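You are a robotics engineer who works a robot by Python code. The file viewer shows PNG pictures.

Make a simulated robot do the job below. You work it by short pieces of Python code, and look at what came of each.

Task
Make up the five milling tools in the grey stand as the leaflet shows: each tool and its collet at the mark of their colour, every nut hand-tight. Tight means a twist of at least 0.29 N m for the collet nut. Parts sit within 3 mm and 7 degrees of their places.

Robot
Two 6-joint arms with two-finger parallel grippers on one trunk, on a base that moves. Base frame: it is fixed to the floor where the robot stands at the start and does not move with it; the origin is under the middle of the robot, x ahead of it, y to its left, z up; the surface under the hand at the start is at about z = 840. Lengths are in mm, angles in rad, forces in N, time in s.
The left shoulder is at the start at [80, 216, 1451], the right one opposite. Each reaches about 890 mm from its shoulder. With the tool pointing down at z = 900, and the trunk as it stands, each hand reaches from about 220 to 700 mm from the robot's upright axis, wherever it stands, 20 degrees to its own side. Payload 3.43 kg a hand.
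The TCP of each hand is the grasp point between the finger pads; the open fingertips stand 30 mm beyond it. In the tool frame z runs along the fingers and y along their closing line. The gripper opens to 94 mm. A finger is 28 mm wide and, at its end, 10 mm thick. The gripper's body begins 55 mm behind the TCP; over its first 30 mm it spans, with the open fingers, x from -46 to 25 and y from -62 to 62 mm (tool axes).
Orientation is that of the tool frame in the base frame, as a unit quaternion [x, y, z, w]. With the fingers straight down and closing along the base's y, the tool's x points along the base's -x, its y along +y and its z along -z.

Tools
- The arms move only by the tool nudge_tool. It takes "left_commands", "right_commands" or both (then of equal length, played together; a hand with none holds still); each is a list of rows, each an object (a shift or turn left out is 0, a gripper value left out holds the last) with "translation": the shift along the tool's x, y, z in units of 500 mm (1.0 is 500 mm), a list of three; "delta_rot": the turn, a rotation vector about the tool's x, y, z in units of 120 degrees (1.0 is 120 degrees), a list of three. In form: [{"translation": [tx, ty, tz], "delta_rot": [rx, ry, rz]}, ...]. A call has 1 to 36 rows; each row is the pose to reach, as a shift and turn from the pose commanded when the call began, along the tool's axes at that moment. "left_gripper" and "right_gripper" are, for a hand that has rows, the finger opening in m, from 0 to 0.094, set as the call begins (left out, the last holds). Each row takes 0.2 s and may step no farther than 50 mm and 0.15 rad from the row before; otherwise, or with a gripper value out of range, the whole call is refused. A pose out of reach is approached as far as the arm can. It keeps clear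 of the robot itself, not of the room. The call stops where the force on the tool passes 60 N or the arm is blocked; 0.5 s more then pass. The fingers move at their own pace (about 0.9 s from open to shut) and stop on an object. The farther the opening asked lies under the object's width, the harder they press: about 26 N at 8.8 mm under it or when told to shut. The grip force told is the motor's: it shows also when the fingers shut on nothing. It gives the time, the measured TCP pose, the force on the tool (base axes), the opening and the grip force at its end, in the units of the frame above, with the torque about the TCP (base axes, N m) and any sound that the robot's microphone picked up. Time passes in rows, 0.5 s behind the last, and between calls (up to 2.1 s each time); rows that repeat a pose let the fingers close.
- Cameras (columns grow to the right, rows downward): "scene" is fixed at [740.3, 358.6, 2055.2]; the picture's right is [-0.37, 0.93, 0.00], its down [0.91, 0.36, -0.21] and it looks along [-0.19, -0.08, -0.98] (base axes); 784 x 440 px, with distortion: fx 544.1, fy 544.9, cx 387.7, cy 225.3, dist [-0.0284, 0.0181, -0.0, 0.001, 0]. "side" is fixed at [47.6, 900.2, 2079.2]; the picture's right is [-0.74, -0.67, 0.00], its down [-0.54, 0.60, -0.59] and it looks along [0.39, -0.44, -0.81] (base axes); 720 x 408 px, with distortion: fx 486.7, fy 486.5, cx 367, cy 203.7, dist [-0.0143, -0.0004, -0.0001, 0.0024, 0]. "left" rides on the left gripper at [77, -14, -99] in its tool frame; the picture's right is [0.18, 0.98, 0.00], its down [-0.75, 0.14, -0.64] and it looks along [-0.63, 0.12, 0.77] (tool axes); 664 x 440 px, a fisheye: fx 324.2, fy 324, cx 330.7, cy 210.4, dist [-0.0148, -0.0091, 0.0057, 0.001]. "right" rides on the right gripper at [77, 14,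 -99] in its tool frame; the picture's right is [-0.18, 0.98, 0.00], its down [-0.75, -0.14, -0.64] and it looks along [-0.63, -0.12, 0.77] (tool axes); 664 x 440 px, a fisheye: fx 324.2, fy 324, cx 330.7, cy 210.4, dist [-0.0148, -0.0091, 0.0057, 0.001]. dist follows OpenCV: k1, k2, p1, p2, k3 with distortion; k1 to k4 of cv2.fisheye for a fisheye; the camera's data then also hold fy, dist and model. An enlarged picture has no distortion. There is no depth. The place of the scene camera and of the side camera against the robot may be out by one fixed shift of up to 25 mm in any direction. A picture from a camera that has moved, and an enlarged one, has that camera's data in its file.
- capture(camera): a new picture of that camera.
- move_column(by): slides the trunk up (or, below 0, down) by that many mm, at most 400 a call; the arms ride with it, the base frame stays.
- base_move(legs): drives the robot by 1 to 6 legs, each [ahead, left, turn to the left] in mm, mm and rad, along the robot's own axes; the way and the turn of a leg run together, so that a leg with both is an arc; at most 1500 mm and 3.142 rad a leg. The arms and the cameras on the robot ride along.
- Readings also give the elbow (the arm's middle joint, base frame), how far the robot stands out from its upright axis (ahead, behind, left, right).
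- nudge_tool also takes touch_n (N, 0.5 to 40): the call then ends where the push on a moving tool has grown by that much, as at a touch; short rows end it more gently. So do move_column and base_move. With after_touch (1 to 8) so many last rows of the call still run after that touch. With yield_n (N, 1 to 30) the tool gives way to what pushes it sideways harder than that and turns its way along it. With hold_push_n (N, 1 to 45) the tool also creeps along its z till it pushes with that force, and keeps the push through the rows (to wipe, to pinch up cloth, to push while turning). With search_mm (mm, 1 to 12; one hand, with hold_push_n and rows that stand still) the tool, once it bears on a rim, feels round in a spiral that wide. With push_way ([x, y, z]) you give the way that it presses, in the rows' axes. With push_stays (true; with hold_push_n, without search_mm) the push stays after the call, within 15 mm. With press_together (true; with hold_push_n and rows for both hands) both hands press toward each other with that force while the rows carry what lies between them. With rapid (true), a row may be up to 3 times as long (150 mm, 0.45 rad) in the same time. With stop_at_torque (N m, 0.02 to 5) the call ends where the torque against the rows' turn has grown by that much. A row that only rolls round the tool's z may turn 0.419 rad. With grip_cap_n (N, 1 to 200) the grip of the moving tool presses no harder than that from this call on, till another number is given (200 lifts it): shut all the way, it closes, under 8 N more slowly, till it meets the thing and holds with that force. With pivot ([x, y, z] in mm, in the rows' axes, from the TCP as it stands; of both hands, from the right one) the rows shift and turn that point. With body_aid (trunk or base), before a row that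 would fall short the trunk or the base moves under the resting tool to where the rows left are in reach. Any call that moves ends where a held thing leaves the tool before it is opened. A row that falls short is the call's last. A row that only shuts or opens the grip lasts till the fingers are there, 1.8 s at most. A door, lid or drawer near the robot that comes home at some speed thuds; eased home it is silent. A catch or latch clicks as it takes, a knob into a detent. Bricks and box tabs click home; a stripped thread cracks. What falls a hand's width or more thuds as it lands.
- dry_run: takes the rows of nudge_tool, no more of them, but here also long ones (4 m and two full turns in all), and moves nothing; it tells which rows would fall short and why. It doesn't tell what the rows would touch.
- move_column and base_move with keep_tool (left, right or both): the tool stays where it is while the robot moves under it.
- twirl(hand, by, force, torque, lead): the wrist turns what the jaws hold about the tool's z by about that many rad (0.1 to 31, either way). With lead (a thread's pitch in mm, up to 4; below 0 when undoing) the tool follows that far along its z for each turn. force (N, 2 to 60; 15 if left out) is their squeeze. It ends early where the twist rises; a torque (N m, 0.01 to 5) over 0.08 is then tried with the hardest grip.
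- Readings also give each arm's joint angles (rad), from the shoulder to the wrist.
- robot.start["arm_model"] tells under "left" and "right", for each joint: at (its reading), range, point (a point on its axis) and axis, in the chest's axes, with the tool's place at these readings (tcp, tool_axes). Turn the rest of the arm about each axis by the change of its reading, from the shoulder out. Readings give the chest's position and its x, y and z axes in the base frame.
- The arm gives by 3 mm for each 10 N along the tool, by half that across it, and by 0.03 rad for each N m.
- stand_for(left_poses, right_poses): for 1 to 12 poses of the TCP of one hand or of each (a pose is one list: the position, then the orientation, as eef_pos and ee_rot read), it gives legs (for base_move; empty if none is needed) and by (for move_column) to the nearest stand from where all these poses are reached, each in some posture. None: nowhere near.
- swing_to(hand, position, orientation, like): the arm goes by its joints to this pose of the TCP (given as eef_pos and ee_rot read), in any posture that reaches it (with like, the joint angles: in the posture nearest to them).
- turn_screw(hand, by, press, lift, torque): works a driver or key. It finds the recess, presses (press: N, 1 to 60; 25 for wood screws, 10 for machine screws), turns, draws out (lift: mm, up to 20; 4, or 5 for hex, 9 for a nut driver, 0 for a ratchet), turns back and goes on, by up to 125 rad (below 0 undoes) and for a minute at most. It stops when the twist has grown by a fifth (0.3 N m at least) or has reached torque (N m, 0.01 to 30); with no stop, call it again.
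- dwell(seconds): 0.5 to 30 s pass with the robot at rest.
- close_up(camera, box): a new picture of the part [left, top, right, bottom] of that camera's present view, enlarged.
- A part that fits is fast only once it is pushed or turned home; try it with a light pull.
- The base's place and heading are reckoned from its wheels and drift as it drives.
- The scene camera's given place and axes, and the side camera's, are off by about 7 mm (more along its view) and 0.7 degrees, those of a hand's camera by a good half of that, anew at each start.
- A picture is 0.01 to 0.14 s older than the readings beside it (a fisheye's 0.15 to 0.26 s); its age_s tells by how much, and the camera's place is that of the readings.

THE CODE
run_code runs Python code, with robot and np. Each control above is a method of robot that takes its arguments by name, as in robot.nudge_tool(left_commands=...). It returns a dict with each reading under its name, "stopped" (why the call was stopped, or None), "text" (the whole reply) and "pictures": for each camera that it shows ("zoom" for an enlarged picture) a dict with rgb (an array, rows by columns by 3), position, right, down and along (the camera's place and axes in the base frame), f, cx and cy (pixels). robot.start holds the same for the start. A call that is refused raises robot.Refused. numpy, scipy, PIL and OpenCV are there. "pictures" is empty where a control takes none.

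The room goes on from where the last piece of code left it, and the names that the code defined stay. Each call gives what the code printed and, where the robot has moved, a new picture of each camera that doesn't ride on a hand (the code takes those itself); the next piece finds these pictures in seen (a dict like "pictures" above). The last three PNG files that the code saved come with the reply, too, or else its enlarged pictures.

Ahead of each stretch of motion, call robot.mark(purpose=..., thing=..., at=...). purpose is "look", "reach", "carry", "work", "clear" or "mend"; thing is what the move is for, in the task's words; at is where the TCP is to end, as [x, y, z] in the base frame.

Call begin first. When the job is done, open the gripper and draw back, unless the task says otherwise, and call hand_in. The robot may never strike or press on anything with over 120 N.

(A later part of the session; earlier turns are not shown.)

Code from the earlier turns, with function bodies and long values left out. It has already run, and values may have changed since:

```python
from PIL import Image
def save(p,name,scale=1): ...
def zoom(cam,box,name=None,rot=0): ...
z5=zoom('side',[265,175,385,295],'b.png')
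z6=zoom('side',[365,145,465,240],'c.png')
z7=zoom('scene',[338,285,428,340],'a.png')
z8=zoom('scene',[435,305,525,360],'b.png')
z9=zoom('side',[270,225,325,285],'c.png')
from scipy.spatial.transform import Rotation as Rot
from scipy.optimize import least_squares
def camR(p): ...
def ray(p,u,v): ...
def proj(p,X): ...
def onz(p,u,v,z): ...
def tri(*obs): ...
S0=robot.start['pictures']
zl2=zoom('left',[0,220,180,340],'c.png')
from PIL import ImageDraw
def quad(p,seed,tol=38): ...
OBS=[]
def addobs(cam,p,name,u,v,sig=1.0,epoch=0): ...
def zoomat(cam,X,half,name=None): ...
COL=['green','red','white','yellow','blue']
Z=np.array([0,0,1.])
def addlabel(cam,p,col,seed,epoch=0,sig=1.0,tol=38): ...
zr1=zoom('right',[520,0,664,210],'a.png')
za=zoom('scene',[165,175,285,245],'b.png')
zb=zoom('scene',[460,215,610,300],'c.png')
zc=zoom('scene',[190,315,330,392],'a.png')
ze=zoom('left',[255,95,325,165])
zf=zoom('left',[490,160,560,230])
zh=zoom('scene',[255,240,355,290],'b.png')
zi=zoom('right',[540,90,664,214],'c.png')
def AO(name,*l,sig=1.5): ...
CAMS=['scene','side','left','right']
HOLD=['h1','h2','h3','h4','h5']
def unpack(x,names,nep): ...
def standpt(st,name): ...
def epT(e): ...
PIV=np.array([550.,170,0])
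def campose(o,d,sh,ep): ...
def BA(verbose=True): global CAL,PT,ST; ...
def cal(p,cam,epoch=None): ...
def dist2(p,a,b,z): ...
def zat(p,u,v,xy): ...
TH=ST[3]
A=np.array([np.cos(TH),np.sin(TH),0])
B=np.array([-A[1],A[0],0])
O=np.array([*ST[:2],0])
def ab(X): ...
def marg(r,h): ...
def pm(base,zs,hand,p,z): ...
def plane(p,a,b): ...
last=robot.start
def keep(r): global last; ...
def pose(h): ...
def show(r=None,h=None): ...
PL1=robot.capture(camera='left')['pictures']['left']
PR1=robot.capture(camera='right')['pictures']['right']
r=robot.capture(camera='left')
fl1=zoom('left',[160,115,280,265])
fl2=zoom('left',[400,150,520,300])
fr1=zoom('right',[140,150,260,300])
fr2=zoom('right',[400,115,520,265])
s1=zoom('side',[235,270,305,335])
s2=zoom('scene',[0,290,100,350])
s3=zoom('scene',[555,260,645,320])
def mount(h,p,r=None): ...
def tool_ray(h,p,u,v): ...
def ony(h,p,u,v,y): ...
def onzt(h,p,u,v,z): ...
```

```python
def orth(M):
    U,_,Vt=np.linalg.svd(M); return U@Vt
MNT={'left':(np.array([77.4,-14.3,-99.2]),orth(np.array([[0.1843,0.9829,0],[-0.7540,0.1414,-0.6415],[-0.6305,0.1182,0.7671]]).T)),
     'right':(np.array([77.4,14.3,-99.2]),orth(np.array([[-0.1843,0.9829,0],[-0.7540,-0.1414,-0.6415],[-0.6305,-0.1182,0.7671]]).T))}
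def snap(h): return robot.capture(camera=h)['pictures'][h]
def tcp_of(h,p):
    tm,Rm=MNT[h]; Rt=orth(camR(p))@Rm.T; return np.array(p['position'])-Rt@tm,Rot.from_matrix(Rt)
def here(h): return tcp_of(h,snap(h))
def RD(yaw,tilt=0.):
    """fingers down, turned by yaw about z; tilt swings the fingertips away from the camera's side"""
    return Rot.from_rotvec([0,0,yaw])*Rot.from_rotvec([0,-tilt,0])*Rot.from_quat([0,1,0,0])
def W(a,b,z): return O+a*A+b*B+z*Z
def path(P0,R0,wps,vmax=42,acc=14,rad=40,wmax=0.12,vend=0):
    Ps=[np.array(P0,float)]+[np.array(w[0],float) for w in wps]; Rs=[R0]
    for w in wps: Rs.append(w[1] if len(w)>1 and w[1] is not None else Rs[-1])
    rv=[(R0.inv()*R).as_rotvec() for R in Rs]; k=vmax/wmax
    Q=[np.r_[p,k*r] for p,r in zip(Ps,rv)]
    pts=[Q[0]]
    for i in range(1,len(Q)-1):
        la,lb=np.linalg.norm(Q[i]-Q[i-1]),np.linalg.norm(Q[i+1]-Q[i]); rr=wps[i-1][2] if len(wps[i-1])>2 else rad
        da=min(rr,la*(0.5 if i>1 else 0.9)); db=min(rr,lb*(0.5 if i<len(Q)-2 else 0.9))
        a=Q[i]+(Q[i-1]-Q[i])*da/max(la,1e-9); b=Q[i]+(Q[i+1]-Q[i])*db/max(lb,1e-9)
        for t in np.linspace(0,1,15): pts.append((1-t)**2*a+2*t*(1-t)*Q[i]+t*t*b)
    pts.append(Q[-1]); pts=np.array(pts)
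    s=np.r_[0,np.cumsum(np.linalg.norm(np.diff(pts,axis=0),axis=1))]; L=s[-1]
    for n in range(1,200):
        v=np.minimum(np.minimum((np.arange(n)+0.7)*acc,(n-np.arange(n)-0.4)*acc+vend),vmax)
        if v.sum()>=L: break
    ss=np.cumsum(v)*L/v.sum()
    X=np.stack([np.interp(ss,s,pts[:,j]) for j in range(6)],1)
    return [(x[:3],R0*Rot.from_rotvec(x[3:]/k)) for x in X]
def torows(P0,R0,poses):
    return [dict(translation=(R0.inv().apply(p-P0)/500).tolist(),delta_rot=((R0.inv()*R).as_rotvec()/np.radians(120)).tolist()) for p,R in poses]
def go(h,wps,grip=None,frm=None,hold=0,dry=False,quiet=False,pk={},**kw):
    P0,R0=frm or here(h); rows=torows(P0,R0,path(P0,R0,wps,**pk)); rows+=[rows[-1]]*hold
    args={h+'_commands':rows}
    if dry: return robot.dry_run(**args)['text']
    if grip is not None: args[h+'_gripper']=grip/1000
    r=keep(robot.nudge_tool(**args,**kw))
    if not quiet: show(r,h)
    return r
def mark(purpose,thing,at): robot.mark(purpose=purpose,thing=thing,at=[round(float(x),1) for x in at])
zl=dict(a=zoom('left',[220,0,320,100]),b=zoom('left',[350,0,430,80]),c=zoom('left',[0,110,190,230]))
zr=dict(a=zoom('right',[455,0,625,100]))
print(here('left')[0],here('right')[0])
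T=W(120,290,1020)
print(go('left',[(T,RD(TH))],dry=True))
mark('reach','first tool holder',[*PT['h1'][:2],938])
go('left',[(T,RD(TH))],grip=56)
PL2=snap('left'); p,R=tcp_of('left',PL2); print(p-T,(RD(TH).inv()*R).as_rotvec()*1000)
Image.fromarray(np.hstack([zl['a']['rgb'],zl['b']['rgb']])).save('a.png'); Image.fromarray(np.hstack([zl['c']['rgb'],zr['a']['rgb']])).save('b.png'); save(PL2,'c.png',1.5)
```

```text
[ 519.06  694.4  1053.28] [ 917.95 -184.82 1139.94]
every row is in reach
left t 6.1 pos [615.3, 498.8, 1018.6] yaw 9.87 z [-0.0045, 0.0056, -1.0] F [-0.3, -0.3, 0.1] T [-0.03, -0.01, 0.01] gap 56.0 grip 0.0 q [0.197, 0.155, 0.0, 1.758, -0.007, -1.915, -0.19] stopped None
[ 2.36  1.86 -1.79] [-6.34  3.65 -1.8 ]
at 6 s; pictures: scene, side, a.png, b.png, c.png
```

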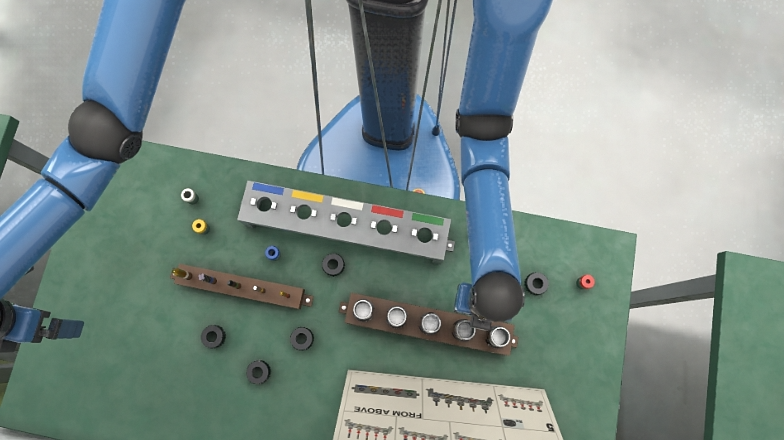

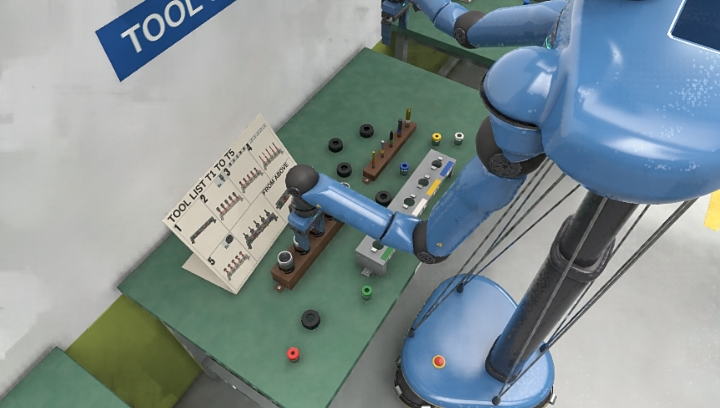

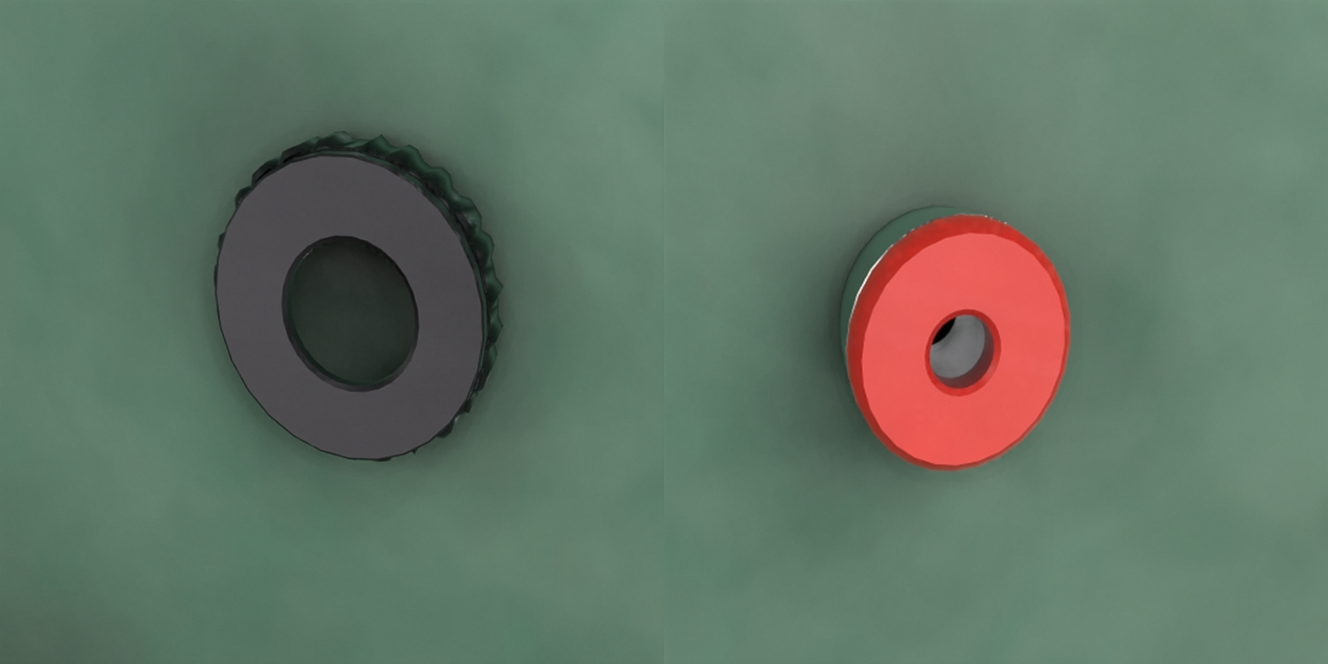

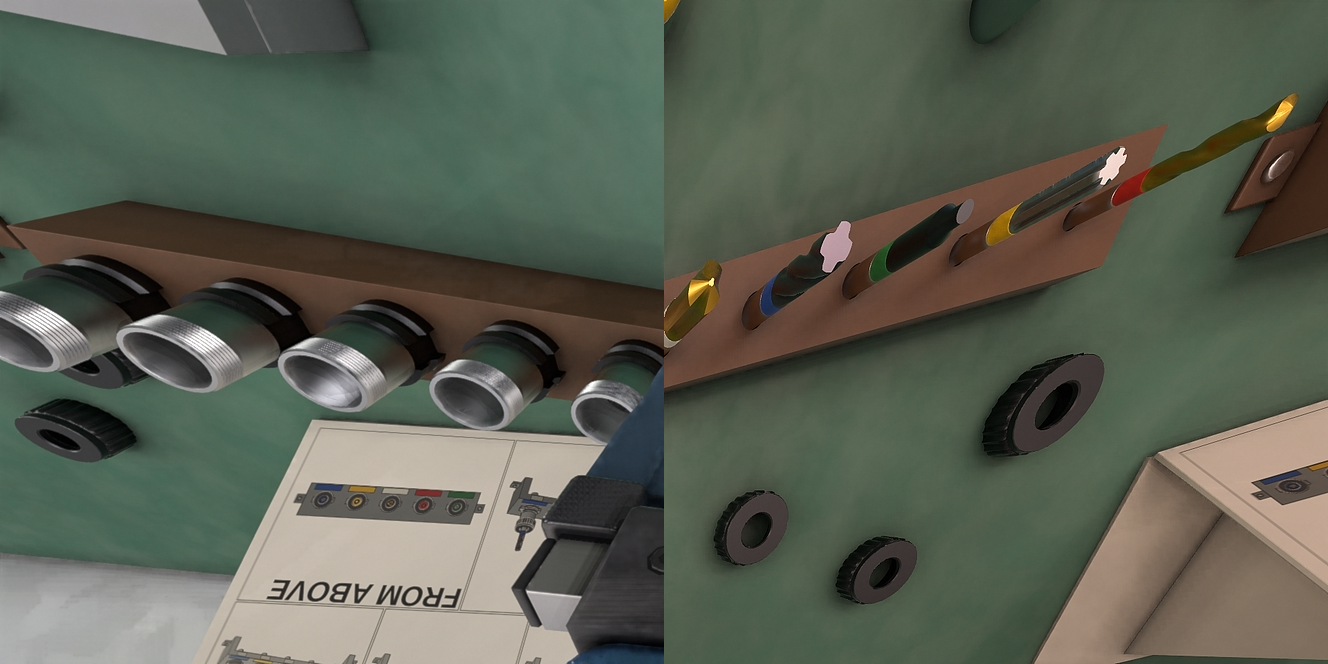

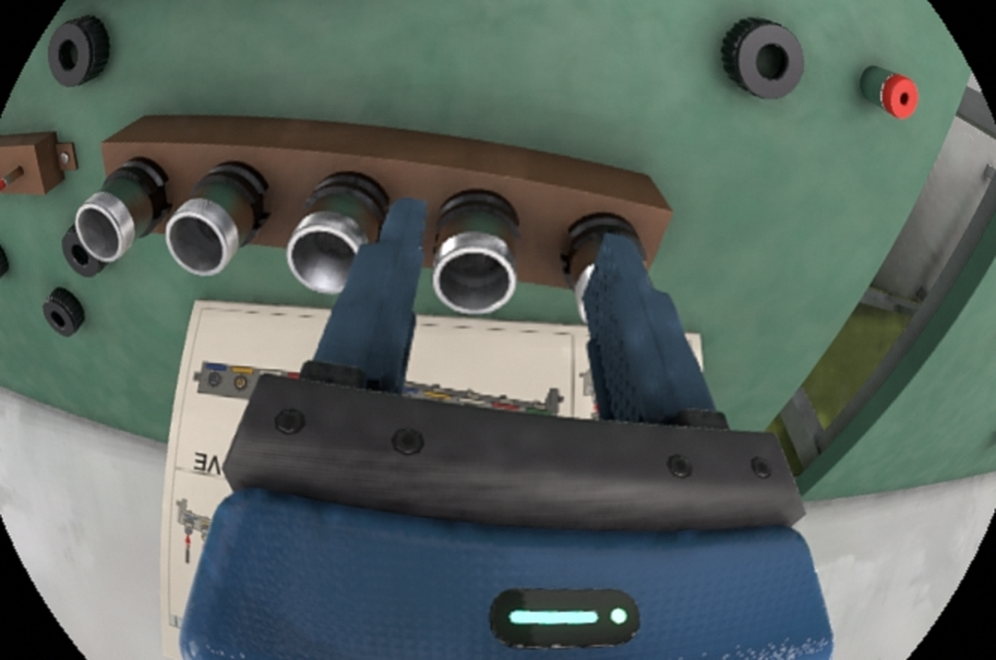

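```python
from scipy.ndimage import map_coordinates, gaussian_filter1d
def sample(p,X):
    uv=proj(p,X.reshape(-1,3)); im=p['rgb'].astype(np.float32)
    out=np.stack([map_coordinates(im[...,k],[uv[:,1],uv[:,0]],order=1,mode='constant',cval=np.nan) for k in range(3)],-1)
    return out.reshape(*X.shape[:-1],3)
def rect(p,C,half,n=330):
    """top view of the plane through C: up is +A, right is -B"""
    g=np.linspace(half,-half,n); X=C+g[:,None,None]*A+g[None,:,None]*B
    return np.nan_to_num(sample(p,X)).clip(0,255).astype(np.uint8)
def circ(p,C,r,w=2.5,pol=0,angs=None,fixr=False,n=90,minpts=12,sm=0.12):
    C=np.array(C,float); an=np.radians(np.arange(n)*360/n+1.) if angs is None else np.radians(np.concatenate([np.arange(a,b,360/n) for a,b in angs]))
    U=np.cos(an)[:,None]*A+np.sin(an)[:,None]*B; r0=r; rng=np.random.default_rng(0)
    for it,ww in enumerate([w,min(w,0.8),min(w,0.5)]):
        st=0.05; rs=np.arange(r-ww-0.4,r+ww+0.4,st); I=sample(p,C+rs[None,:,None]*U[:,None,:])
        G=gaussian_filter1d(I,sm/st,axis=1,order=1)/st
        g=np.linalg.norm(G,axis=2) if pol==0 else np.maximum(pol*G.sum(2),0)/1.7
        g=np.nan_to_num(g); g[:,:6]=0; g[:,-6:]=0
        if it==0:
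            # vote for centre and radius
            gn=np.sqrt(g/(np.percentile(g,98)+1e-6)).clip(0,1); gn=gaussian_filter1d(gn,2,axis=1); best=(-1,)
            ds=np.arange(-w,w+.01,0.15); drs=np.arange(-0.45,0.46,0.15) if not fixr else [0]
            DA,DB=np.meshgrid(ds,ds,indexing='ij'); base=DA[...,None]*np.cos(an)+DB[...,None]*np.sin(an)
            for dr in drs:
                rr=np.sqrt(np.maximum((r+dr)**2-(DA**2+DB**2)[...,None]+base**2,0))+base
                j=np.clip(np.round((rr-rs[0])/st).astype(int),0,len(rs)-1); sc=gn[np.arange(len(an)),j].mean(-1); i=np.unravel_index(sc.argmax(),sc.shape)
                if sc[i]>best[0]: best=(sc[i],DA[i],DB[i],dr)
            C=C+best[1]*A+best[2]*B; r=r+best[3]; continue
        j=g.argmax(1); pk=g[np.arange(len(an)),j]; ok=(pk>0.25*np.percentile(pk,70))&(j>6)&(j<len(rs)-7)
        if ok.sum()<minpts: return None
        P=(C+rs[j][:,None]*U)[ok]
        f=lambda x: np.linalg.norm(P[:,:2]-x[:2],axis=1)-(r0 if fixr else x[2])
        s=least_squares(f,[C[0],C[1],r],loss='cauchy',f_scale=0.08); C=np.array([s.x[0],s.x[1],C[2]]); r=r0 if fixr else s.x[2]
    e=f(s.x); return dict(C=C,r=r,P=P,inl=float((abs(e)<0.2).sum()/len(an)),p=p)
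def tile(fits,name,half=None,cols=4):
    ims=[]
    for lab,ft in fits:
        if ft is None: continue
        hf=half or max(ft['r']*1.5,12); n=330; im=Image.fromarray(rect(ft['p'],ft['C'],hf,n)); d=ImageDraw.Draw(im); k=(n-1)/2/hf
        for q in ft['P']:
            u,v=(n-1)/2-k*((q-ft['C'])@B),(n-1)/2-k*((q-ft['C'])@A); d.ellipse([u-1,v-1,u+1,v+1],fill=(255,0,255))
        d.text((3,3),f"{lab} r={ft['r']:.2f} in={ft['inl']:.2f}",fill=(255,255,0)); ims.append(np.array(im))
    while len(ims)%cols and len(ims)>cols: ims.append(np.zeros_like(ims[0]))
    Image.fromarray(np.vstack([np.hstack(ims[i:i+cols]) for i in range(0,len(ims),cols)])).save(name)
def zoomX(cam,X,half_mm,pc=None):
    """enlarged picture round X; pc: the corrected whole picture"""
    pc=pc or cal(snap(cam),cam); uv=proj(pc,X)[0]; Hh,Ww=pc['rgb'].shape[:2]
    hw=max(half_mm*pc['f']/np.linalg.norm(X-pc['position']),12)
    if not(-hw/2<uv[0]<Ww+hw/2 and -hw/2<uv[1]<Hh+hw/2): return None
    return zoom(cam,[int(max(uv[0]-hw,0)),int(max(uv[1]-hw,0)),int(min(uv[0]+hw+1,Ww)),int(min(uv[1]+hw+1,Hh))])
# finger corners, seen at the full opening
FING=[('left',fl1,461,93,(1,-1)),('left',fl1,461,290,(-1,-1)),('left',fl2,870-664,76,(1,1)),('left',fl2,791-664,243,(-1,1)),('right',fr1,453,75,(1,-1)),('right',fr1,535,251,(-1,-1)),('right',fr2,819-664,96,(1,1)),('right',fr2,816-664,305,(-1,1))]
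FOBS=[(h,np.array([(u-p['cx'])/p['f'],(v-p['cy'])/p['f'],1]),s,47.0) for h,p,u,v,s in FING]
for o in OBS: o['epoch']=1
def BA(verbose=True,loss='soft_l1'):
    global CAL,PT,ST,STA,A,B,O,TH
    names=sorted({o['name'] for o in OBS if not o['name'].startswith(('lab_','hole_'))})
    keys=[]; 
    for o in OBS:
        k=(o['cam'],o['epoch'],o['P'].round(3).tobytes())
        if k not in keys: keys.append(k)
        o['si']=keys.index(k)
    rep=[next(o for o in OBS if o['si']==i) for i in range(len(keys))]; ns=len(keys); n0=42; n1=n0+6*ns
    x0=np.zeros(n1+3*len(names)); x0[27:37]=ST; x0[40:42]=[13.3,29.7]
    for i,c in enumerate(CAMS): x0[6*i:6*i+6]=CAL['d'][c]
    x0[24:27]=CAL['sh']
    if len(CAL['ep'])>1: x0[37:40]=CAL['ep'][1]
    for i,n in enumerate(names): x0[n1+3*i:n1+3*i+3]=PT.get(n,next((o['X0'] for o in OBS if o['name']==n and 'X0' in o),[600,200,880]))
    sn=sorted({o['name'] for o in OBS if o['name'].startswith(('lab_','hole_'))}); alln=names+sn
    pi=np.array([alln.index(o['name']) for o in OBS]); si=np.array([o['si'] for o in OBS])
    D=np.array([o['d']/np.linalg.norm(o['d']) for o in OBS]); SG=np.array([o['sig'] for o in OBS]); MM=np.array([o.get('mm',0.15) for o in OBS])
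    hand=np.array([o['cam'] in('left','right') for o in rep])
    def parts(x):
        return {c:x[6*i:6*i+6] for i,c in enumerate(CAMS)},x[24:27],x[27:37],np.vstack([np.zeros(3),x[37:40]]),x[n0:n1].reshape(-1,6),x[n1:].reshape(-1,3)
    def res(x,det=False):
        d,sh,st,ep,sx,P3=parts(x); Ps=[];Rs=[]; Rn=Rot.from_rotvec(sx[:,3:]).as_matrix()
        for o,e,rn in zip(rep,sx,Rn):
            P,R=campose(o,d,sh,ep); Ps.append(P+e[:3]); Rs.append(rn@R)
        Ps=np.array(Ps); Rs=np.array(Rs); X=np.vstack([P3,[standpt(st,n) for n in sn]])
        c=np.einsum('ni,nij->nj',X[pi]-Ps[si],Rs[si]); dist=np.linalg.norm(c,axis=1); e=c/dist[:,None]-D
        if det: return e*dist[:,None],Ps,Rs
        r=[(e/np.hypot(SG,MM/dist)[:,None]).ravel()]
        for c in CAMS:
            k=1 if c in('scene','side') else 0.6
            r+=[d[c][:3]/(np.array([5,5,7])*k),d[c][3:]/(0.008*k)]
        r+=[sh/14,[(st[4]-90)/1,(st[9]-0.2)/0.2,st[8]/0.2,(x[40]-13.3)/0.5,(x[41]-29.7)/0.2],ep[1]/[8,8,0.02]]
        r+=[(sx/np.where(hand[:,None],[0.6,0.6,0.6,0.0015,0.0015,0.0015],[1e-2]*3+[1e-5]*3)).ravel()]
        for h,dv,s,hy in FOBS:
            tm,Rm=MNT[h]; c=(np.array([s[0]*x[40],s[1]*hy,x[41]])-tm-Rm@d[h][:3])@(Rm@Rot.from_rotvec(d[h][3:]).as_matrix())
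            r.append((c/np.linalg.norm(c)-dv/np.linalg.norm(dv))*np.linalg.norm(c)/0.3)
        for grp in['col_','nut_','h','scr_','top_','ctop_']:
            zs=np.array([P3[i,2] for i,n in enumerate(names) if n.startswith(grp)])
            if len(zs): r.append((zs-zs.mean())/0.1)
        r.append((P3[:,2]-x0[n1+2::3])/100)
        return np.concatenate(r)
    s=least_squares(res,x0,loss=loss,f_scale=1.5,x_scale='jac',max_nfev=40)
    d,sh,st,ep,sx,P3=parts(s.x); CAL=dict(d=d,sh=sh,ep=ep); ST=st; PT.update(dict(zip(names,P3)))
    for c in COL: PT['hole_'+c]=standpt(st,'hole_'+c)
    TH=ST[3]; A=np.array([np.cos(TH),np.sin(TH),0]); B=np.array([-A[1],A[0],0]); O=np.array([*ST[:2],0])
    e,Ps,Rs=res(s.x,True); STA={k:(P,R) for k,P,R in zip(keys,Ps,Rs)}
    if verbose:
        sd=np.sqrt(np.diag(np.linalg.pinv(s.jac.T@s.jac)))
        for i,c in enumerate(CAMS): print(c,d[c][:3],np.degrees(d[c][3:]),'sd',sd[6*i:6*i+3],np.degrees(sd[6*i+3:6*i+6]))
        print('shift',sh,'stand',st[:3],round(np.degrees(st[3]),2),st[4:],'sd',sd[27:30],'ep',ep[1]*[1,1,57.3],'finger',s.x[40:42])
        for o,q in zip(rep,sx):
            if o['cam'] in('left','right'): print('  station',o['cam'],o['P'].round(),q[:3],q[3:]*1000,'n',int((si==o['si']).sum()),'rms',np.sqrt((e[si==o['si']]**2).sum(1).mean()).round(2))
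        print('worst',sorted([(round(float(np.linalg.norm(a)),1),o['cam'],o['si'],o['name']) for a,o in zip(e,OBS)])[::-1][:8])
def campose(o,d,sh,ep):
    dd=d[o['cam']]; P=o['P']+o['R']@dd[:3]; R=o['R']@Rot.from_rotvec(dd[3:]).as_matrix()
    if o['cam'] in('scene','side'): P=P+sh
    if o['epoch'] and len(ep)>1:
        Re,te=epT(ep[1]); P=Re@(P-PIV)+PIV+te; R=Re@R
    return P,R
def cal(p,cam,epoch=None):
    ep=(1 if cam in('scene','side') else 0) if epoch is None else epoch
    k=(cam,ep,np.array(p['position'],float).round(3).tobytes())
    P,R2=STA[k] if k in STA else campose(dict(cam=cam,P=np.array(p['position'],float),R=orth(camR(p)),epoch=ep),CAL['d'],CAL['sh'],CAL['ep'])
    q=dict(p); q.update(position=P,right=R2[:,0],down=R2[:,1],along=R2[:,2],raw=p,cam=cam,epoch=ep); return q
STA={}
for n,p,u,v in[('nut_L',zl['a'],350,311),('col_red',zl['b'],963-664,352),('h2',zl['c'],168,358),('h3',zl['c'],322,379),('h4',zl['c'],470,394),('nut_F2',zl['c'],62,439)]: addobs('left',p,n,u,v,1.5)
for n,u,v in[('nut_F3',756,528),('nut_F2',885,571),('nut_F1',1058,404),('tip_blue',837,246),('tip_green',965,211),('tip_yellow',1112,166),('tip_white',712,282)]: addobs('right',zr['a'],n,u-664,v,1.5)
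addobs('scene',zoom('scene',[410,303,452,345]),'h3',0,0) if False else None
BA()
for k,v in PT.items(): print(k,v)
```

```text
scene [0.16 0.95 0.78] [0.04 0.05 0.46] sd [4.08 4.24 4.77] [0.24 0.17 0.11]
side [-0.44  0.86  0.36] [ 0.49 -0.19 -0.23] sd [4.1  4.12 4.95] [0.14 0.17 0.13]
left [-4.36 -2.1  -5.2 ] [ 0.02 -0.08 -0.35] sd [0.38 0.56 0.55] [0.19 0.12 0.1 ]
right [ 2.58 -3.7   3.38] [0.01 0.17 0.04] sd [0.51 0.62 0.52] [0.22 0.17 0.12]
shift [  5.26  10.35 -10.93] stand [534.86 184.21 907.05] 9.92 [ 88.01 -34.98  16.06  68.12  -0.09   0.25] sd [1.02 1.   0.97] ep [-5.81 -4.32 -0.03] finger [13.51 29.69]
  station left [ 336.  492. 1099.] [-0.09 -0.16  0.01] [-0.67 -0.23 -0.4 ] n 25 rms 0.65
  station right [ 586. -412. 1187.] [0.06 0.12 0.14] [ 0.56 -0.21 -0.15] n 9 rms 0.8
  station left [ 445.  668. 1152.] [ 0.03  0.18 -0.12] [0.54 0.34 0.54] n 6 rms 1.63
  station right [ 839. -183. 1239.] [ 0.   -0.16 -0.01] [-0.3  -0.14 -0.03] n 7 rms 0.61
worst [(2.9, 'left', 4, 'h4'), (2.8, 'side', 1, 'h1'), (2.3, 'left', 4, 'nut_F2'), (1.6, 'left', 2, 'nut_F2'), (1.5, 'left', 4, 'h2'), (1.4, 'right', 3, 'col_blue'), (1.4, 'left', 2, 'h1'), (1.3, 'right', 3, 'nut_F1')]
col_blue [653.54  59.5  872.88]
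col_green [445.95 469.65 872.88]
col_red [466.63 721.87 872.88]
col_white [ 601.71 -170.11  872.88]
col_yellow [ 656.61 -115.71  872.88]
h1 [698.64 294.22 939.65]
h2 [686.43 363.17 939.66]
h4 [662.54 501.06 939.66]
h5 [650.54 570.3  939.66]
nut_F1 [800.52 189.19 859.91]
nut_F2 [898.63 129.62 859.91]
nut_F3 [866.32   7.98 859.92]
nut_L [506.48 624.3  859.92]
nut_M [627.98 191.84 859.92]
scr_h5 [641.94 616.9  844.11]
scr_t [720.18 168.36 844.11]
tip_blue [756.6  -36.58 942.22]
tip_green [746.89  18.52 937.09]
tip_red [727.18 128.91 942.23]
tip_white [766.34 -91.67 947.47]
tip_yellow [737.48  73.28 936.94]
hole_green [504.55 357.61 907.05]
hole_red [519.7  270.91 907.05]
hole_white [534.86 184.21 907.05]
hole_yellow [550.01  97.52 907.05]
hole_blue [565.17  10.82 907.05]
h3 [675.33 429.86 939.66]
at 6 s; pictures: none, as the robot has not moved
```

```python
RAD={'h':15.9,'nut':11.7,'col':13.4,'hole':16.3}
def addfit(name,ft,mm=0.12,sig=0.5):
    pc=ft['p']; raw=pc['raw']; u,v=proj(pc,ft['C'])[0]
    k=np.array(raw['position'],float).round(3).tobytes()
    OBS[:]=[o for o in OBS if not(o['name']==name and o['cam']==pc['cam'] and o['P'].round(3).tobytes()==k)]
    addobs(pc['cam'],raw,name,u,v,sig,pc['epoch']); OBS[-1]['mm']=mm; OBS[-1]['X0']=ft['C']
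def kind(n): return 'h' if n in HOLD else n.split('_')[0]
def meas(cam,n,p=None,epoch=None,w=2.5,r=None,pol=None,**kw):
    k=kind(n); r=r or RAD[k]
    p=p or zoomX(cam,PT[n],r+12)
    if p is None: return None
    return circ(cal(p,cam,epoch),PT[n],r,w=w,pol={'h':1,'nut':1,'col':-1,'hole':1}[k] if pol is None else pol,**kw)
FT={}
for n in['h1','h2','h3','h4','nut_L','nut_M','col_red','nut_F2']: FT['left',n]=meas('left',n,w=3)
tile([(n,f) for (c,n),f in FT.items()],'a.png')
l=[]
for n,p in[('h1',z7),('h2',z7),('h3',None),('h4',z8),('h5',z8),('nut_L',zb),('nut_M',zh),('nut_F1',zc),('nut_F2',zc),('nut_F3',zc),('col_red',zb),('col_green',None),('col_blue',zh),('col_yellow',za),('col_white',za)]+[('hole_'+c,None) for c in COL]:
    FT['scene',n]=meas('scene',n,p,w=1.5); l.append((n,FT['scene',n]))
tile(l,'b.png',cols=5)
l=[]
for n,p in[('h1',z5),('h2',z5),('h3',z5),('h4',z9),('h5',z9),('nut_L',None),('nut_M',None),('nut_F1',None),('nut_F2',None),('nut_F3',None),('col_red',None),('col_green',None),('col_blue',None),('col_yellow',None),('col_white',None)]+[('hole_'+c,z6) for c in COL[1:]]:
    FT['side',n]=meas('side',n,p,w=2); l.append((n,FT['side',n]))
tile(l,'c.png',cols=5)
```

```text
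at 6 s; pictures: a.png, b.png, c.png
```

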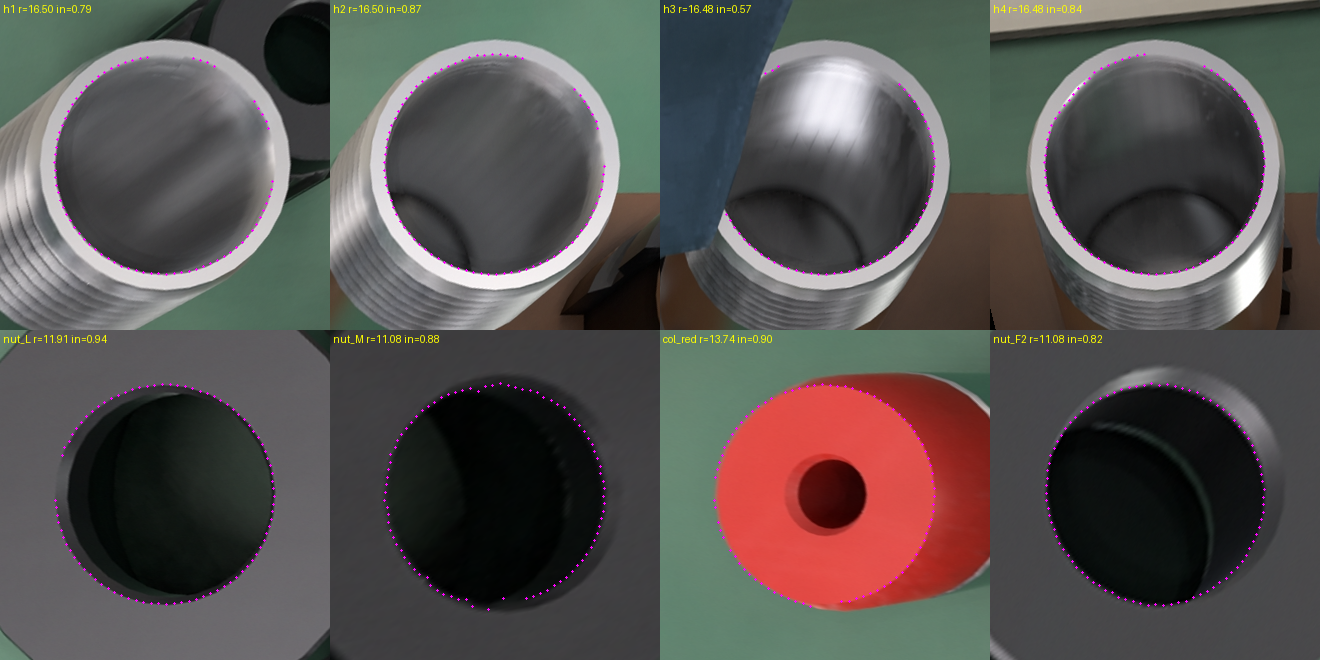

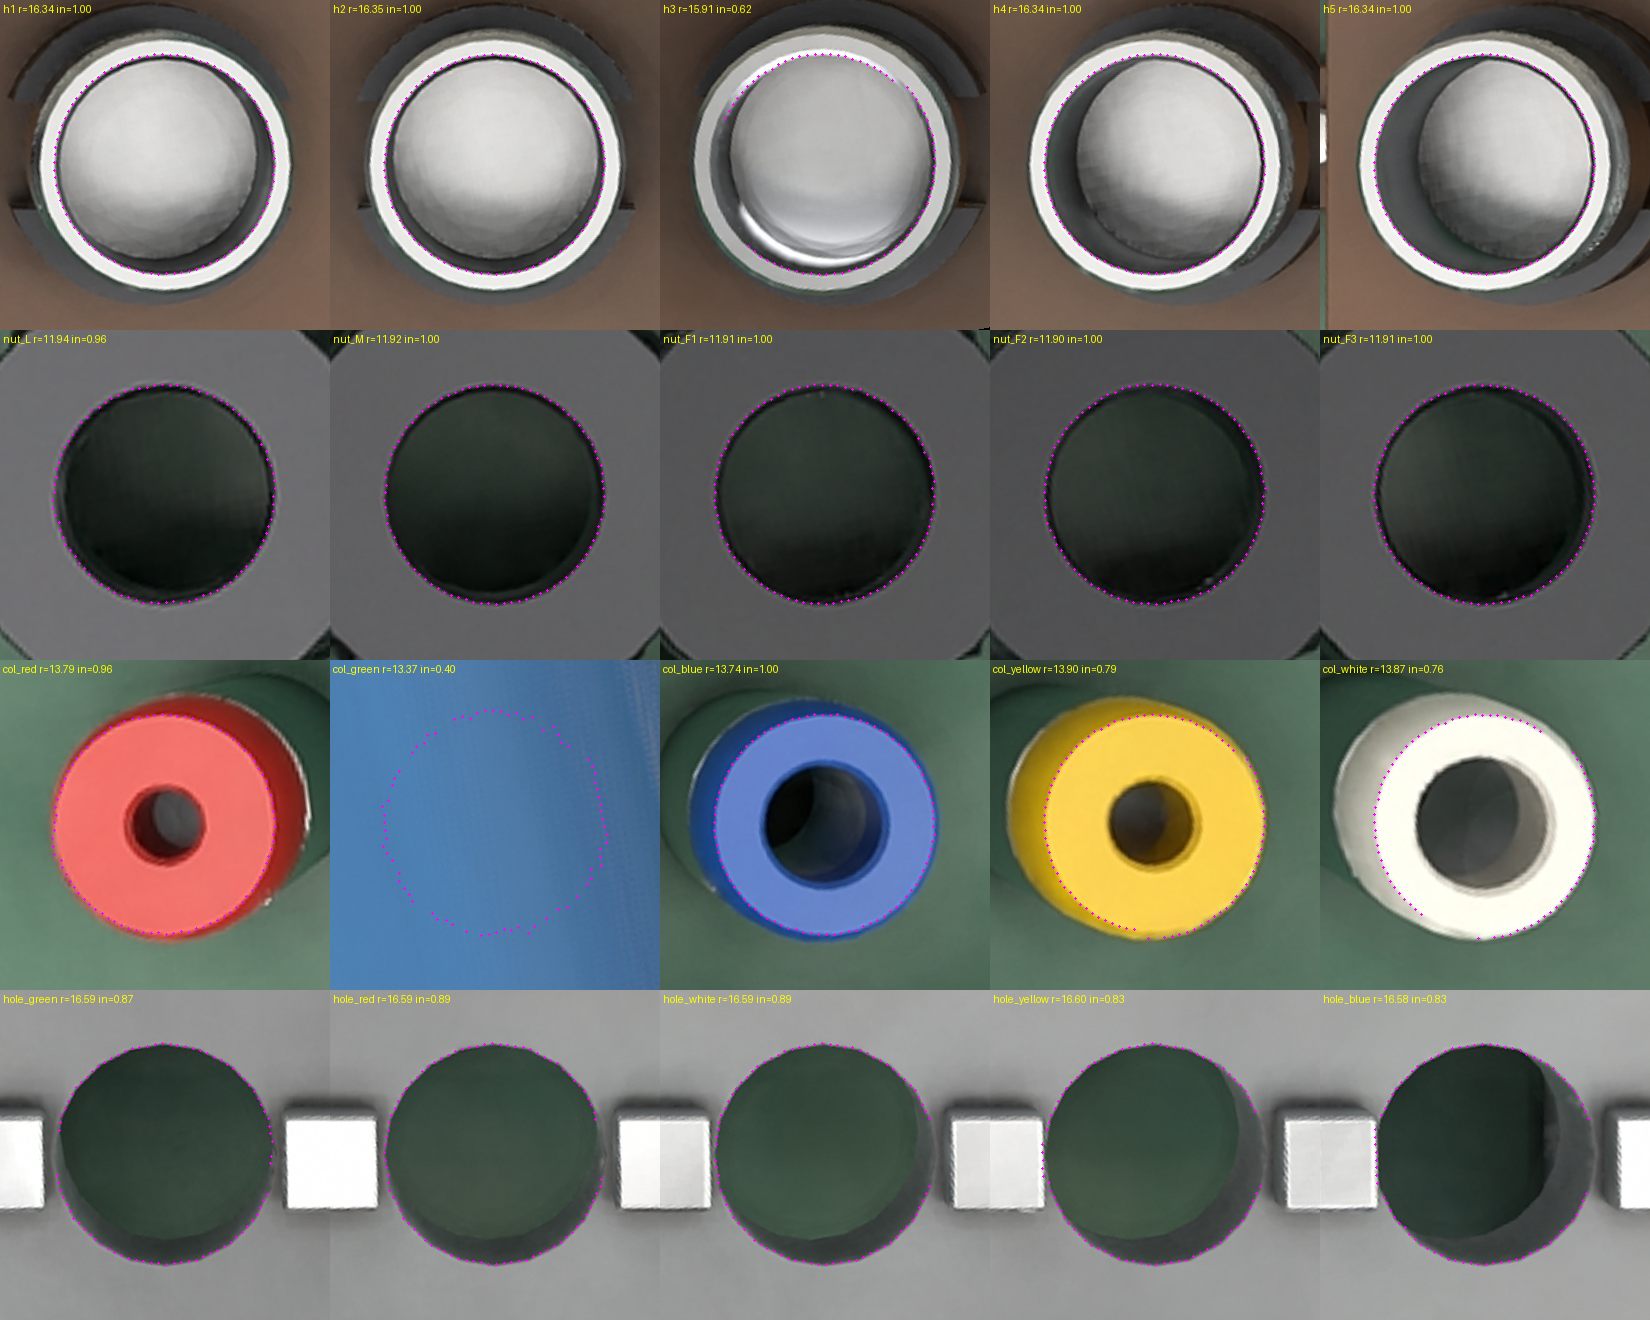

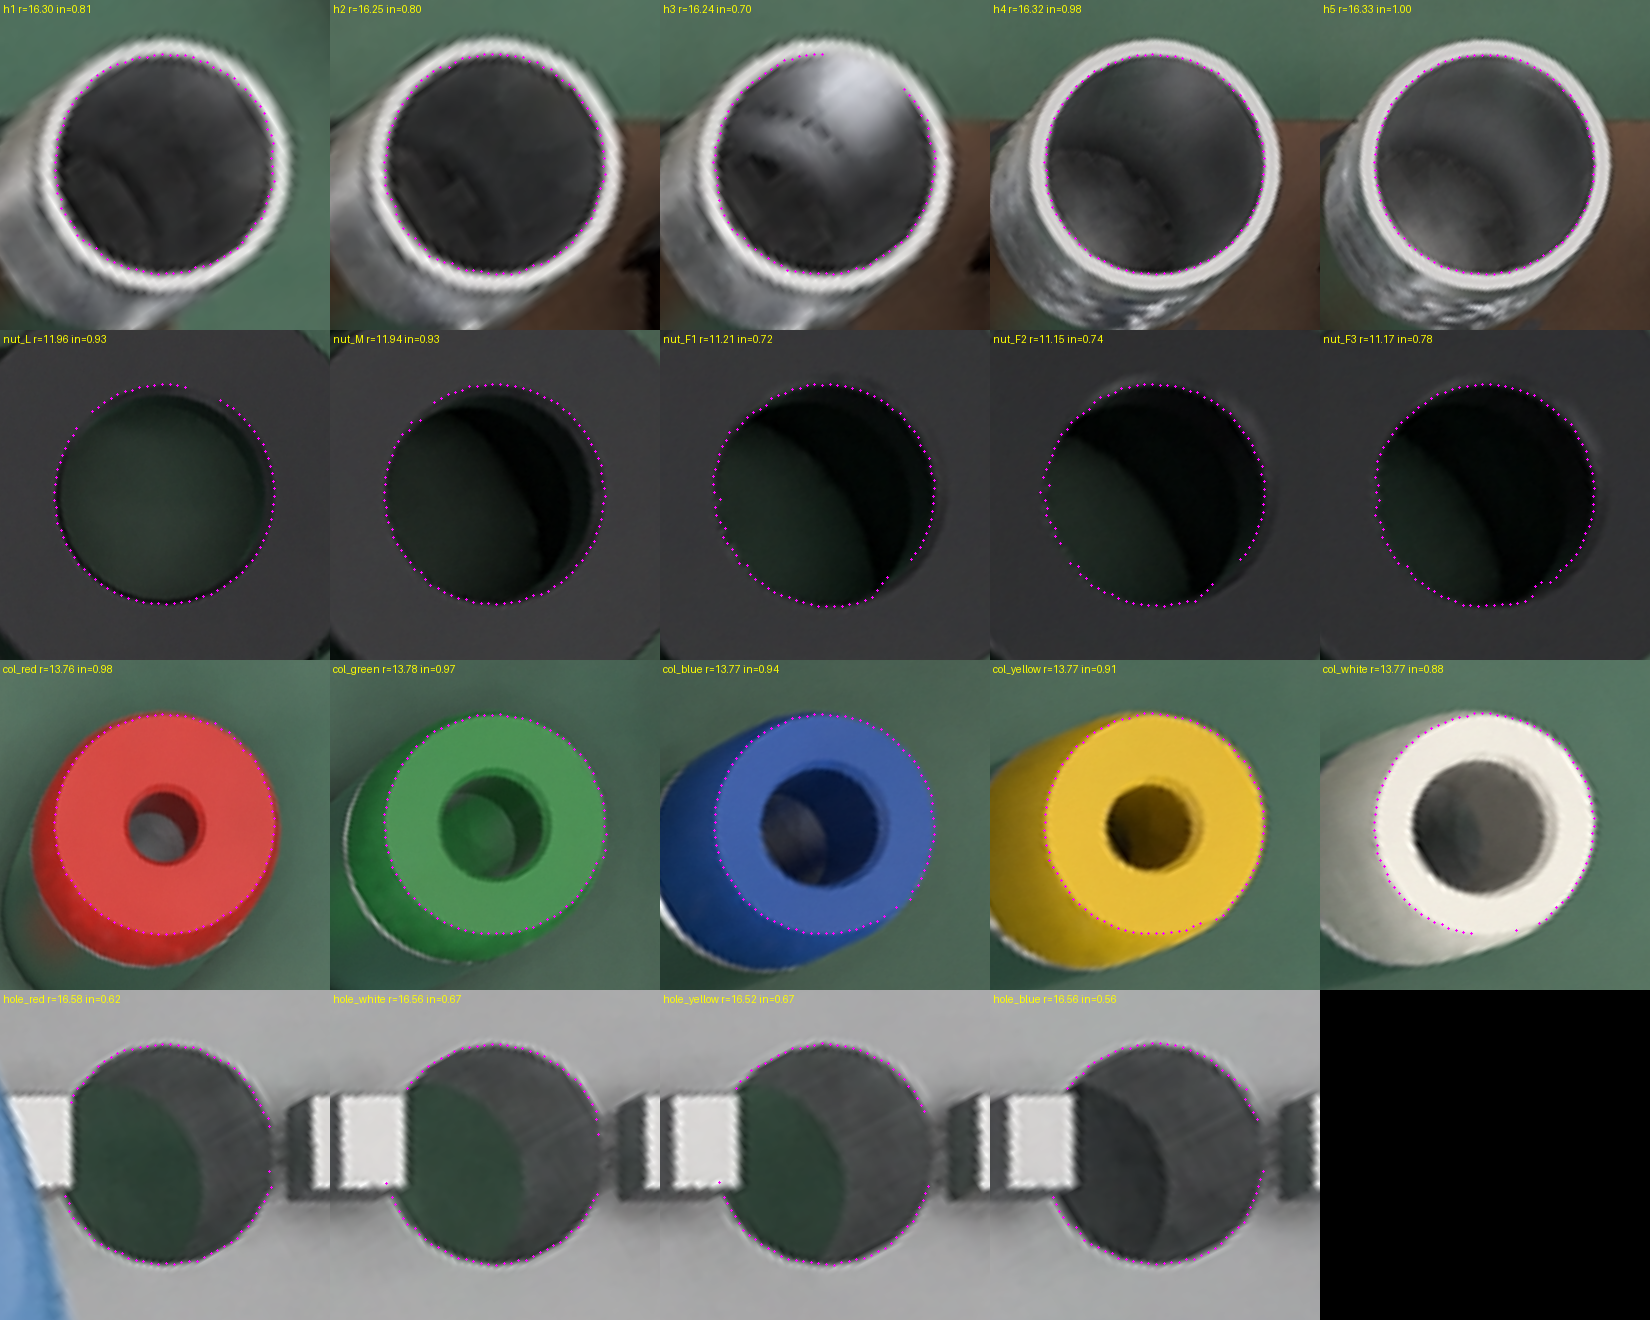

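```python
RAD.update(h=16.42,nut=11.92,col=13.77,hole=16.58)
for o in OBS:
    if not o['name'].startswith('lab_'): o['mm']=0.6
FT['scene','col_green']=meas('scene','col_green',zb,w=1.5)
FT['scene','h3']=meas('scene','h3',FT['scene','h3']['p']['raw'],w=1,r=18.7,pol=-1)
print(FT['scene','h3']['r'])
def good(n,f,tol=0.22,inl=0.5): return f is not None and abs(f['r']-RAD[kind(n)])<tol and f['inl']>inl
for (c,n),f in FT.items():
    if good(n,f) or (c,n)==('scene','h3'): addfit(n,f)
    else: print('skip',c,n)
l=[]
for cam,n,p,ep in[('left','col_green',ze,1),('left','col_red',zf,1),('left','h1',zl2,1),('left','hole_red',zl2,1),('left','hole_white',zl2,1),('left','hole_green',zl2,1),('right','col_white',zr1,1),('right','col_yellow',zi,1),('left','nut_L',zl['a'],0),('left','col_red',zl['b'],0),('left','h2',zl['c'],0),('left','h3',zl['c'],0),('left','h4',zl['c'],0)]:
    f=meas(cam,n,p,ep,w=2.5); l.append((n,f))
    if good(n,f,0.25,0.4): addfit(n,f,mm=0.2)
    else: print('skip',cam,n)
for cam,n,p,ep in[('left','nut_M',FT['left','nut_M']['p']['raw'],0),('left','nut_F2',FT['left','nut_F2']['p']['raw'],0),('left','nut_L',FT['left','nut_L']['p']['raw'],0),('right','nut_F1',zr['a'],0),('right','nut_F2',zr['a'],0),('right','nut_F3',zr['a'],0),('scene','nut_F1',zc,1)]:
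    f=meas(cam,n,p,ep,w=2,r=23.3,pol=0); l.append((n,f))
tile(l,'a.png',cols=5)
BA()
```

```text
19.225888471000957
skip left nut_M
skip left nut_F2
skip side nut_F1
skip side nut_F2
skip side nut_F3
skip left h1
skip left h2
scene [ 0.72  0.13 -0.54] [-0.11 -0.06  0.42] sd [3.8  3.92 4.61] [0.18 0.11 0.09]
side [-0.67  0.98  2.39] [ 0.6  -0.24 -0.25] sd [3.78 3.87 4.8 ] [0.09 0.12 0.1 ]
left [-4.59 -1.93 -5.21] [ 0.09 -0.01 -0.29] sd [0.34 0.48 0.54] [0.16 0.1  0.09]
right [ 2.69 -3.87  3.42] [-0.06  0.13  0.07] sd [0.45 0.6  0.52] [0.22 0.15 0.11]
shift [  2.7   11.06 -11.6 ] stand [535.68 184.77 907.02] 9.98 [ 88.05 -35.1   16.06  68.15  -0.04   0.26] sd [0.81 0.74 0.79] ep [-5.39 -3.54 -0.03] finger [13.51 29.69]
  station left [ 336.  492. 1099.] [-0.02 -0.07 -0.1 ] [-2.73 -0.67  0.02] n 26 rms 0.81
  station right [ 586. -412. 1187.] [-0.01  0.03  0.09] [ 0.34 -0.08 -0.1 ] n 9 rms 0.71
  station left [ 445.  668. 1152.] [ 0.2   0.19 -0.42] [0.31 0.34 0.94] n 6 rms 0.74
  station right [ 839. -183. 1239.] [ 0.16 -0.02  0.02] [ 0.   -0.43 -0.23] n 7 rms 0.64
  station left [ 542.  470. 1118.] [-0.35 -0.15  0.43] [ 1.7   0.93 -0.89] n 6 rms 0.13
worst [(2.7, 'left', 2, 'h1'), (1.9, 'left', 2, 'nut_F2'), (1.4, 'right', 3, 'nut_F1'), (1.4, 'right', 3, 'col_blue'), (1.4, 'left', 4, 'h2'), (1.4, 'left', 2, 'col_blue'), (1.3, 'left', 2, 'hole_yellow'), (1.2, 'side', 1, 'nut_F3')]
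at 6 s; pictures: a.png
```

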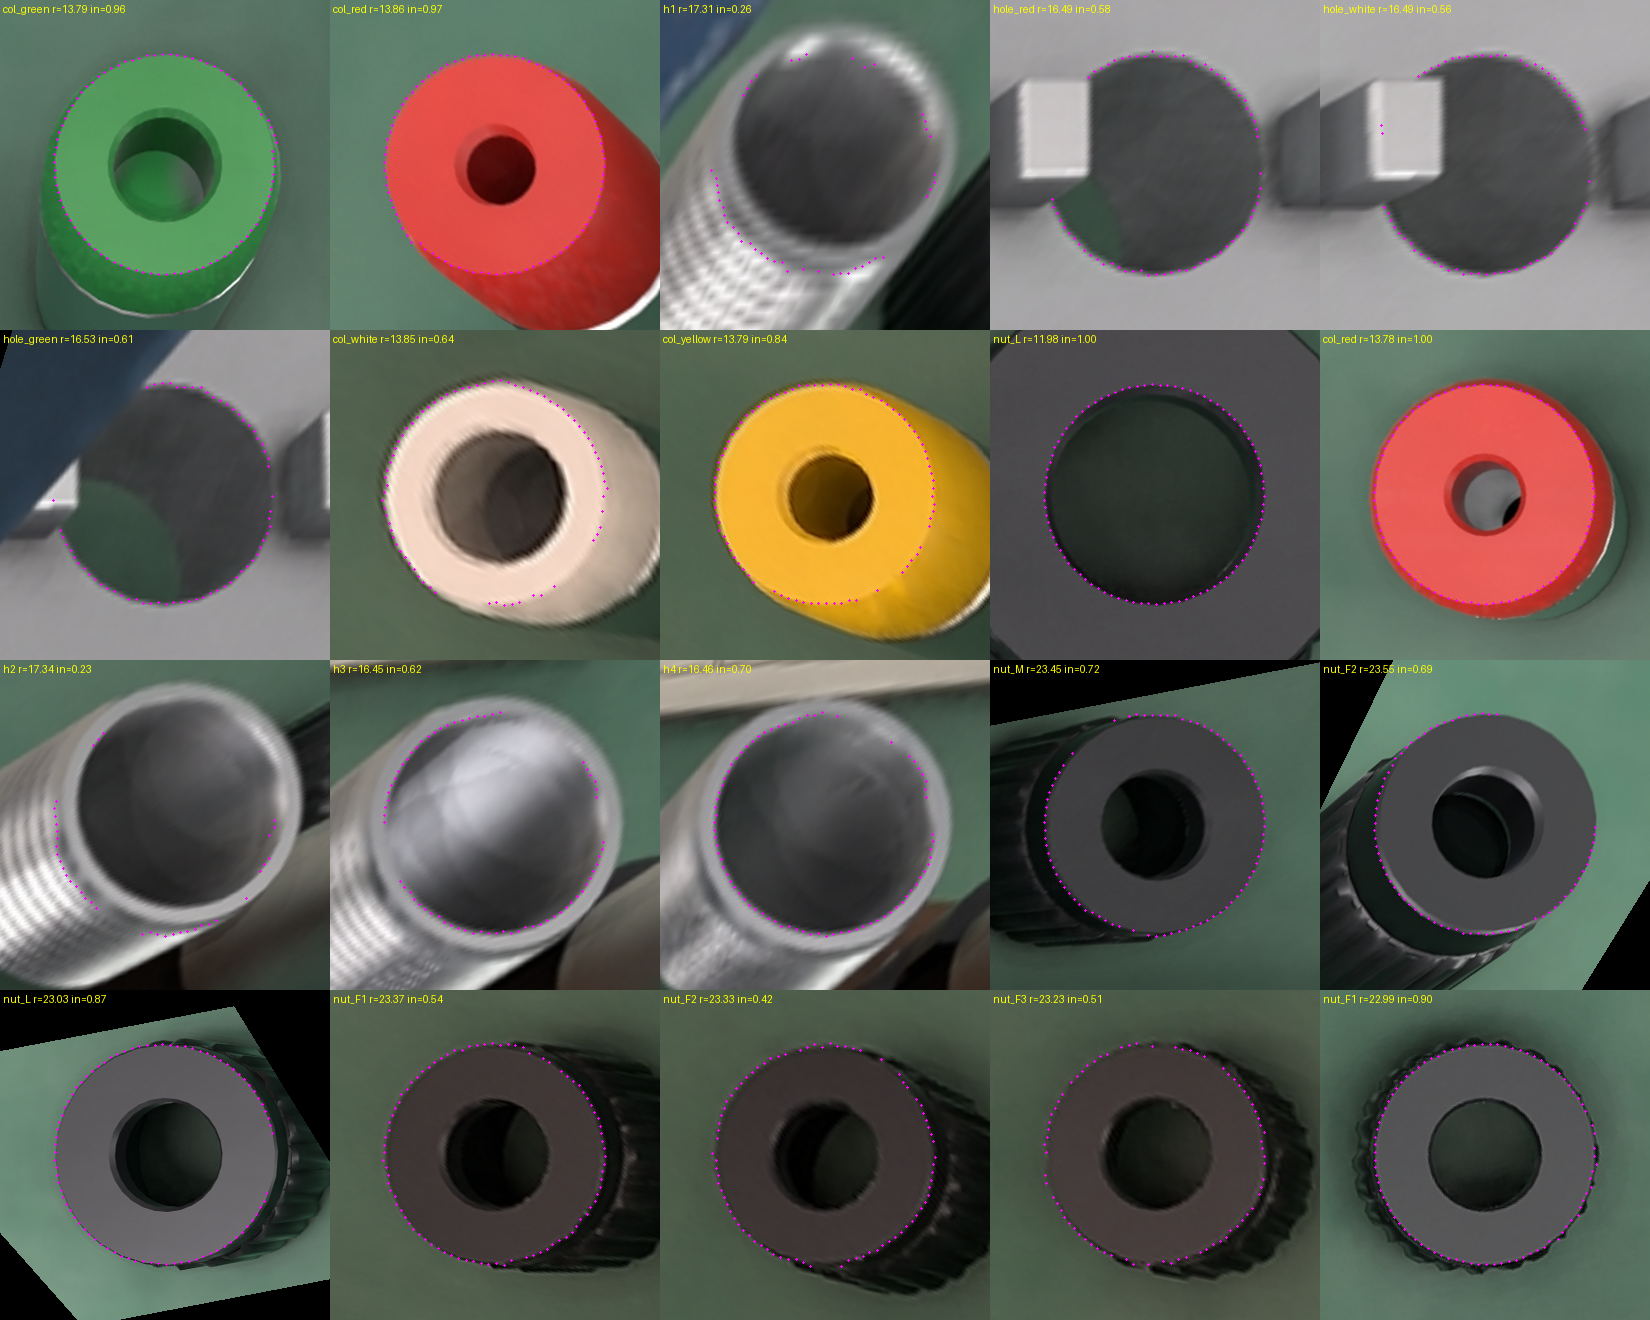

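```python
def truetcp(h,pc):
    tm,Rm=MNT[h]; d=CAL['d'][h]; t2=tm+Rm@d[:3]; R2=Rm@Rot.from_rotvec(d[3:]).as_matrix()
    Rt=camR(pc)@R2.T; return pc['position']-Rt@t2,Rot.from_matrix(Rt)
def now(h): return truetcp(h,cal(snap(h),h))
def err(h,T,R,cur=None):
    p,Rc=cur or now(h); e=p-T
    w=(Rc*R.inv()).as_rotvec()*1000
    print(f'  off a,b,z {e@A:.2f} {e@B:.2f} {e[2]:.2f}  rot(mrad) about a,b,z {w@A:.1f} {w@B:.1f} {w[2]:.1f}')
T=np.r_[PT['h1'][:2],982]
go('left',[(T+[0,0,20]-20*A+40*B,RD(TH)),(T,RD(TH))],frm=now('left'))
err('left',T,RD(TH))
l=[(n,meas('left',n,w=3)) for n in['h1','h2','h3','nut_F1']]
tile(l,'a.png'); save(snap('left'),'b.png',1.5)
for n,f in l: print(n,None if f is None else f['C']-PT[n])
```

```text
left t 8.2 pos [699.8, 295.2, 983.7] yaw 9.87 z [-0.0018, -0.0022, -1.0] F [-0.3, 0.5, 0.6] T [0.0, 0.01, -0.02] gap 56.0 grip 0.1 q [-0.29, 0.307, 0.0, 1.44, 0.003, -1.747, 0.3] stopped None
  off a,b,z -0.62 0.09 1.38  rot(mrad) about a,b,z -2.7 1.0 0.3
h1 [0.23 0.61 0.  ]
h2 [0.16 0.59 0.  ]
h3 [-0.38  1.17  0.  ]
nut_F1 [0.94 1.04 0.  ]
at 8 s; pictures: scene, side, a.png, b.png
```

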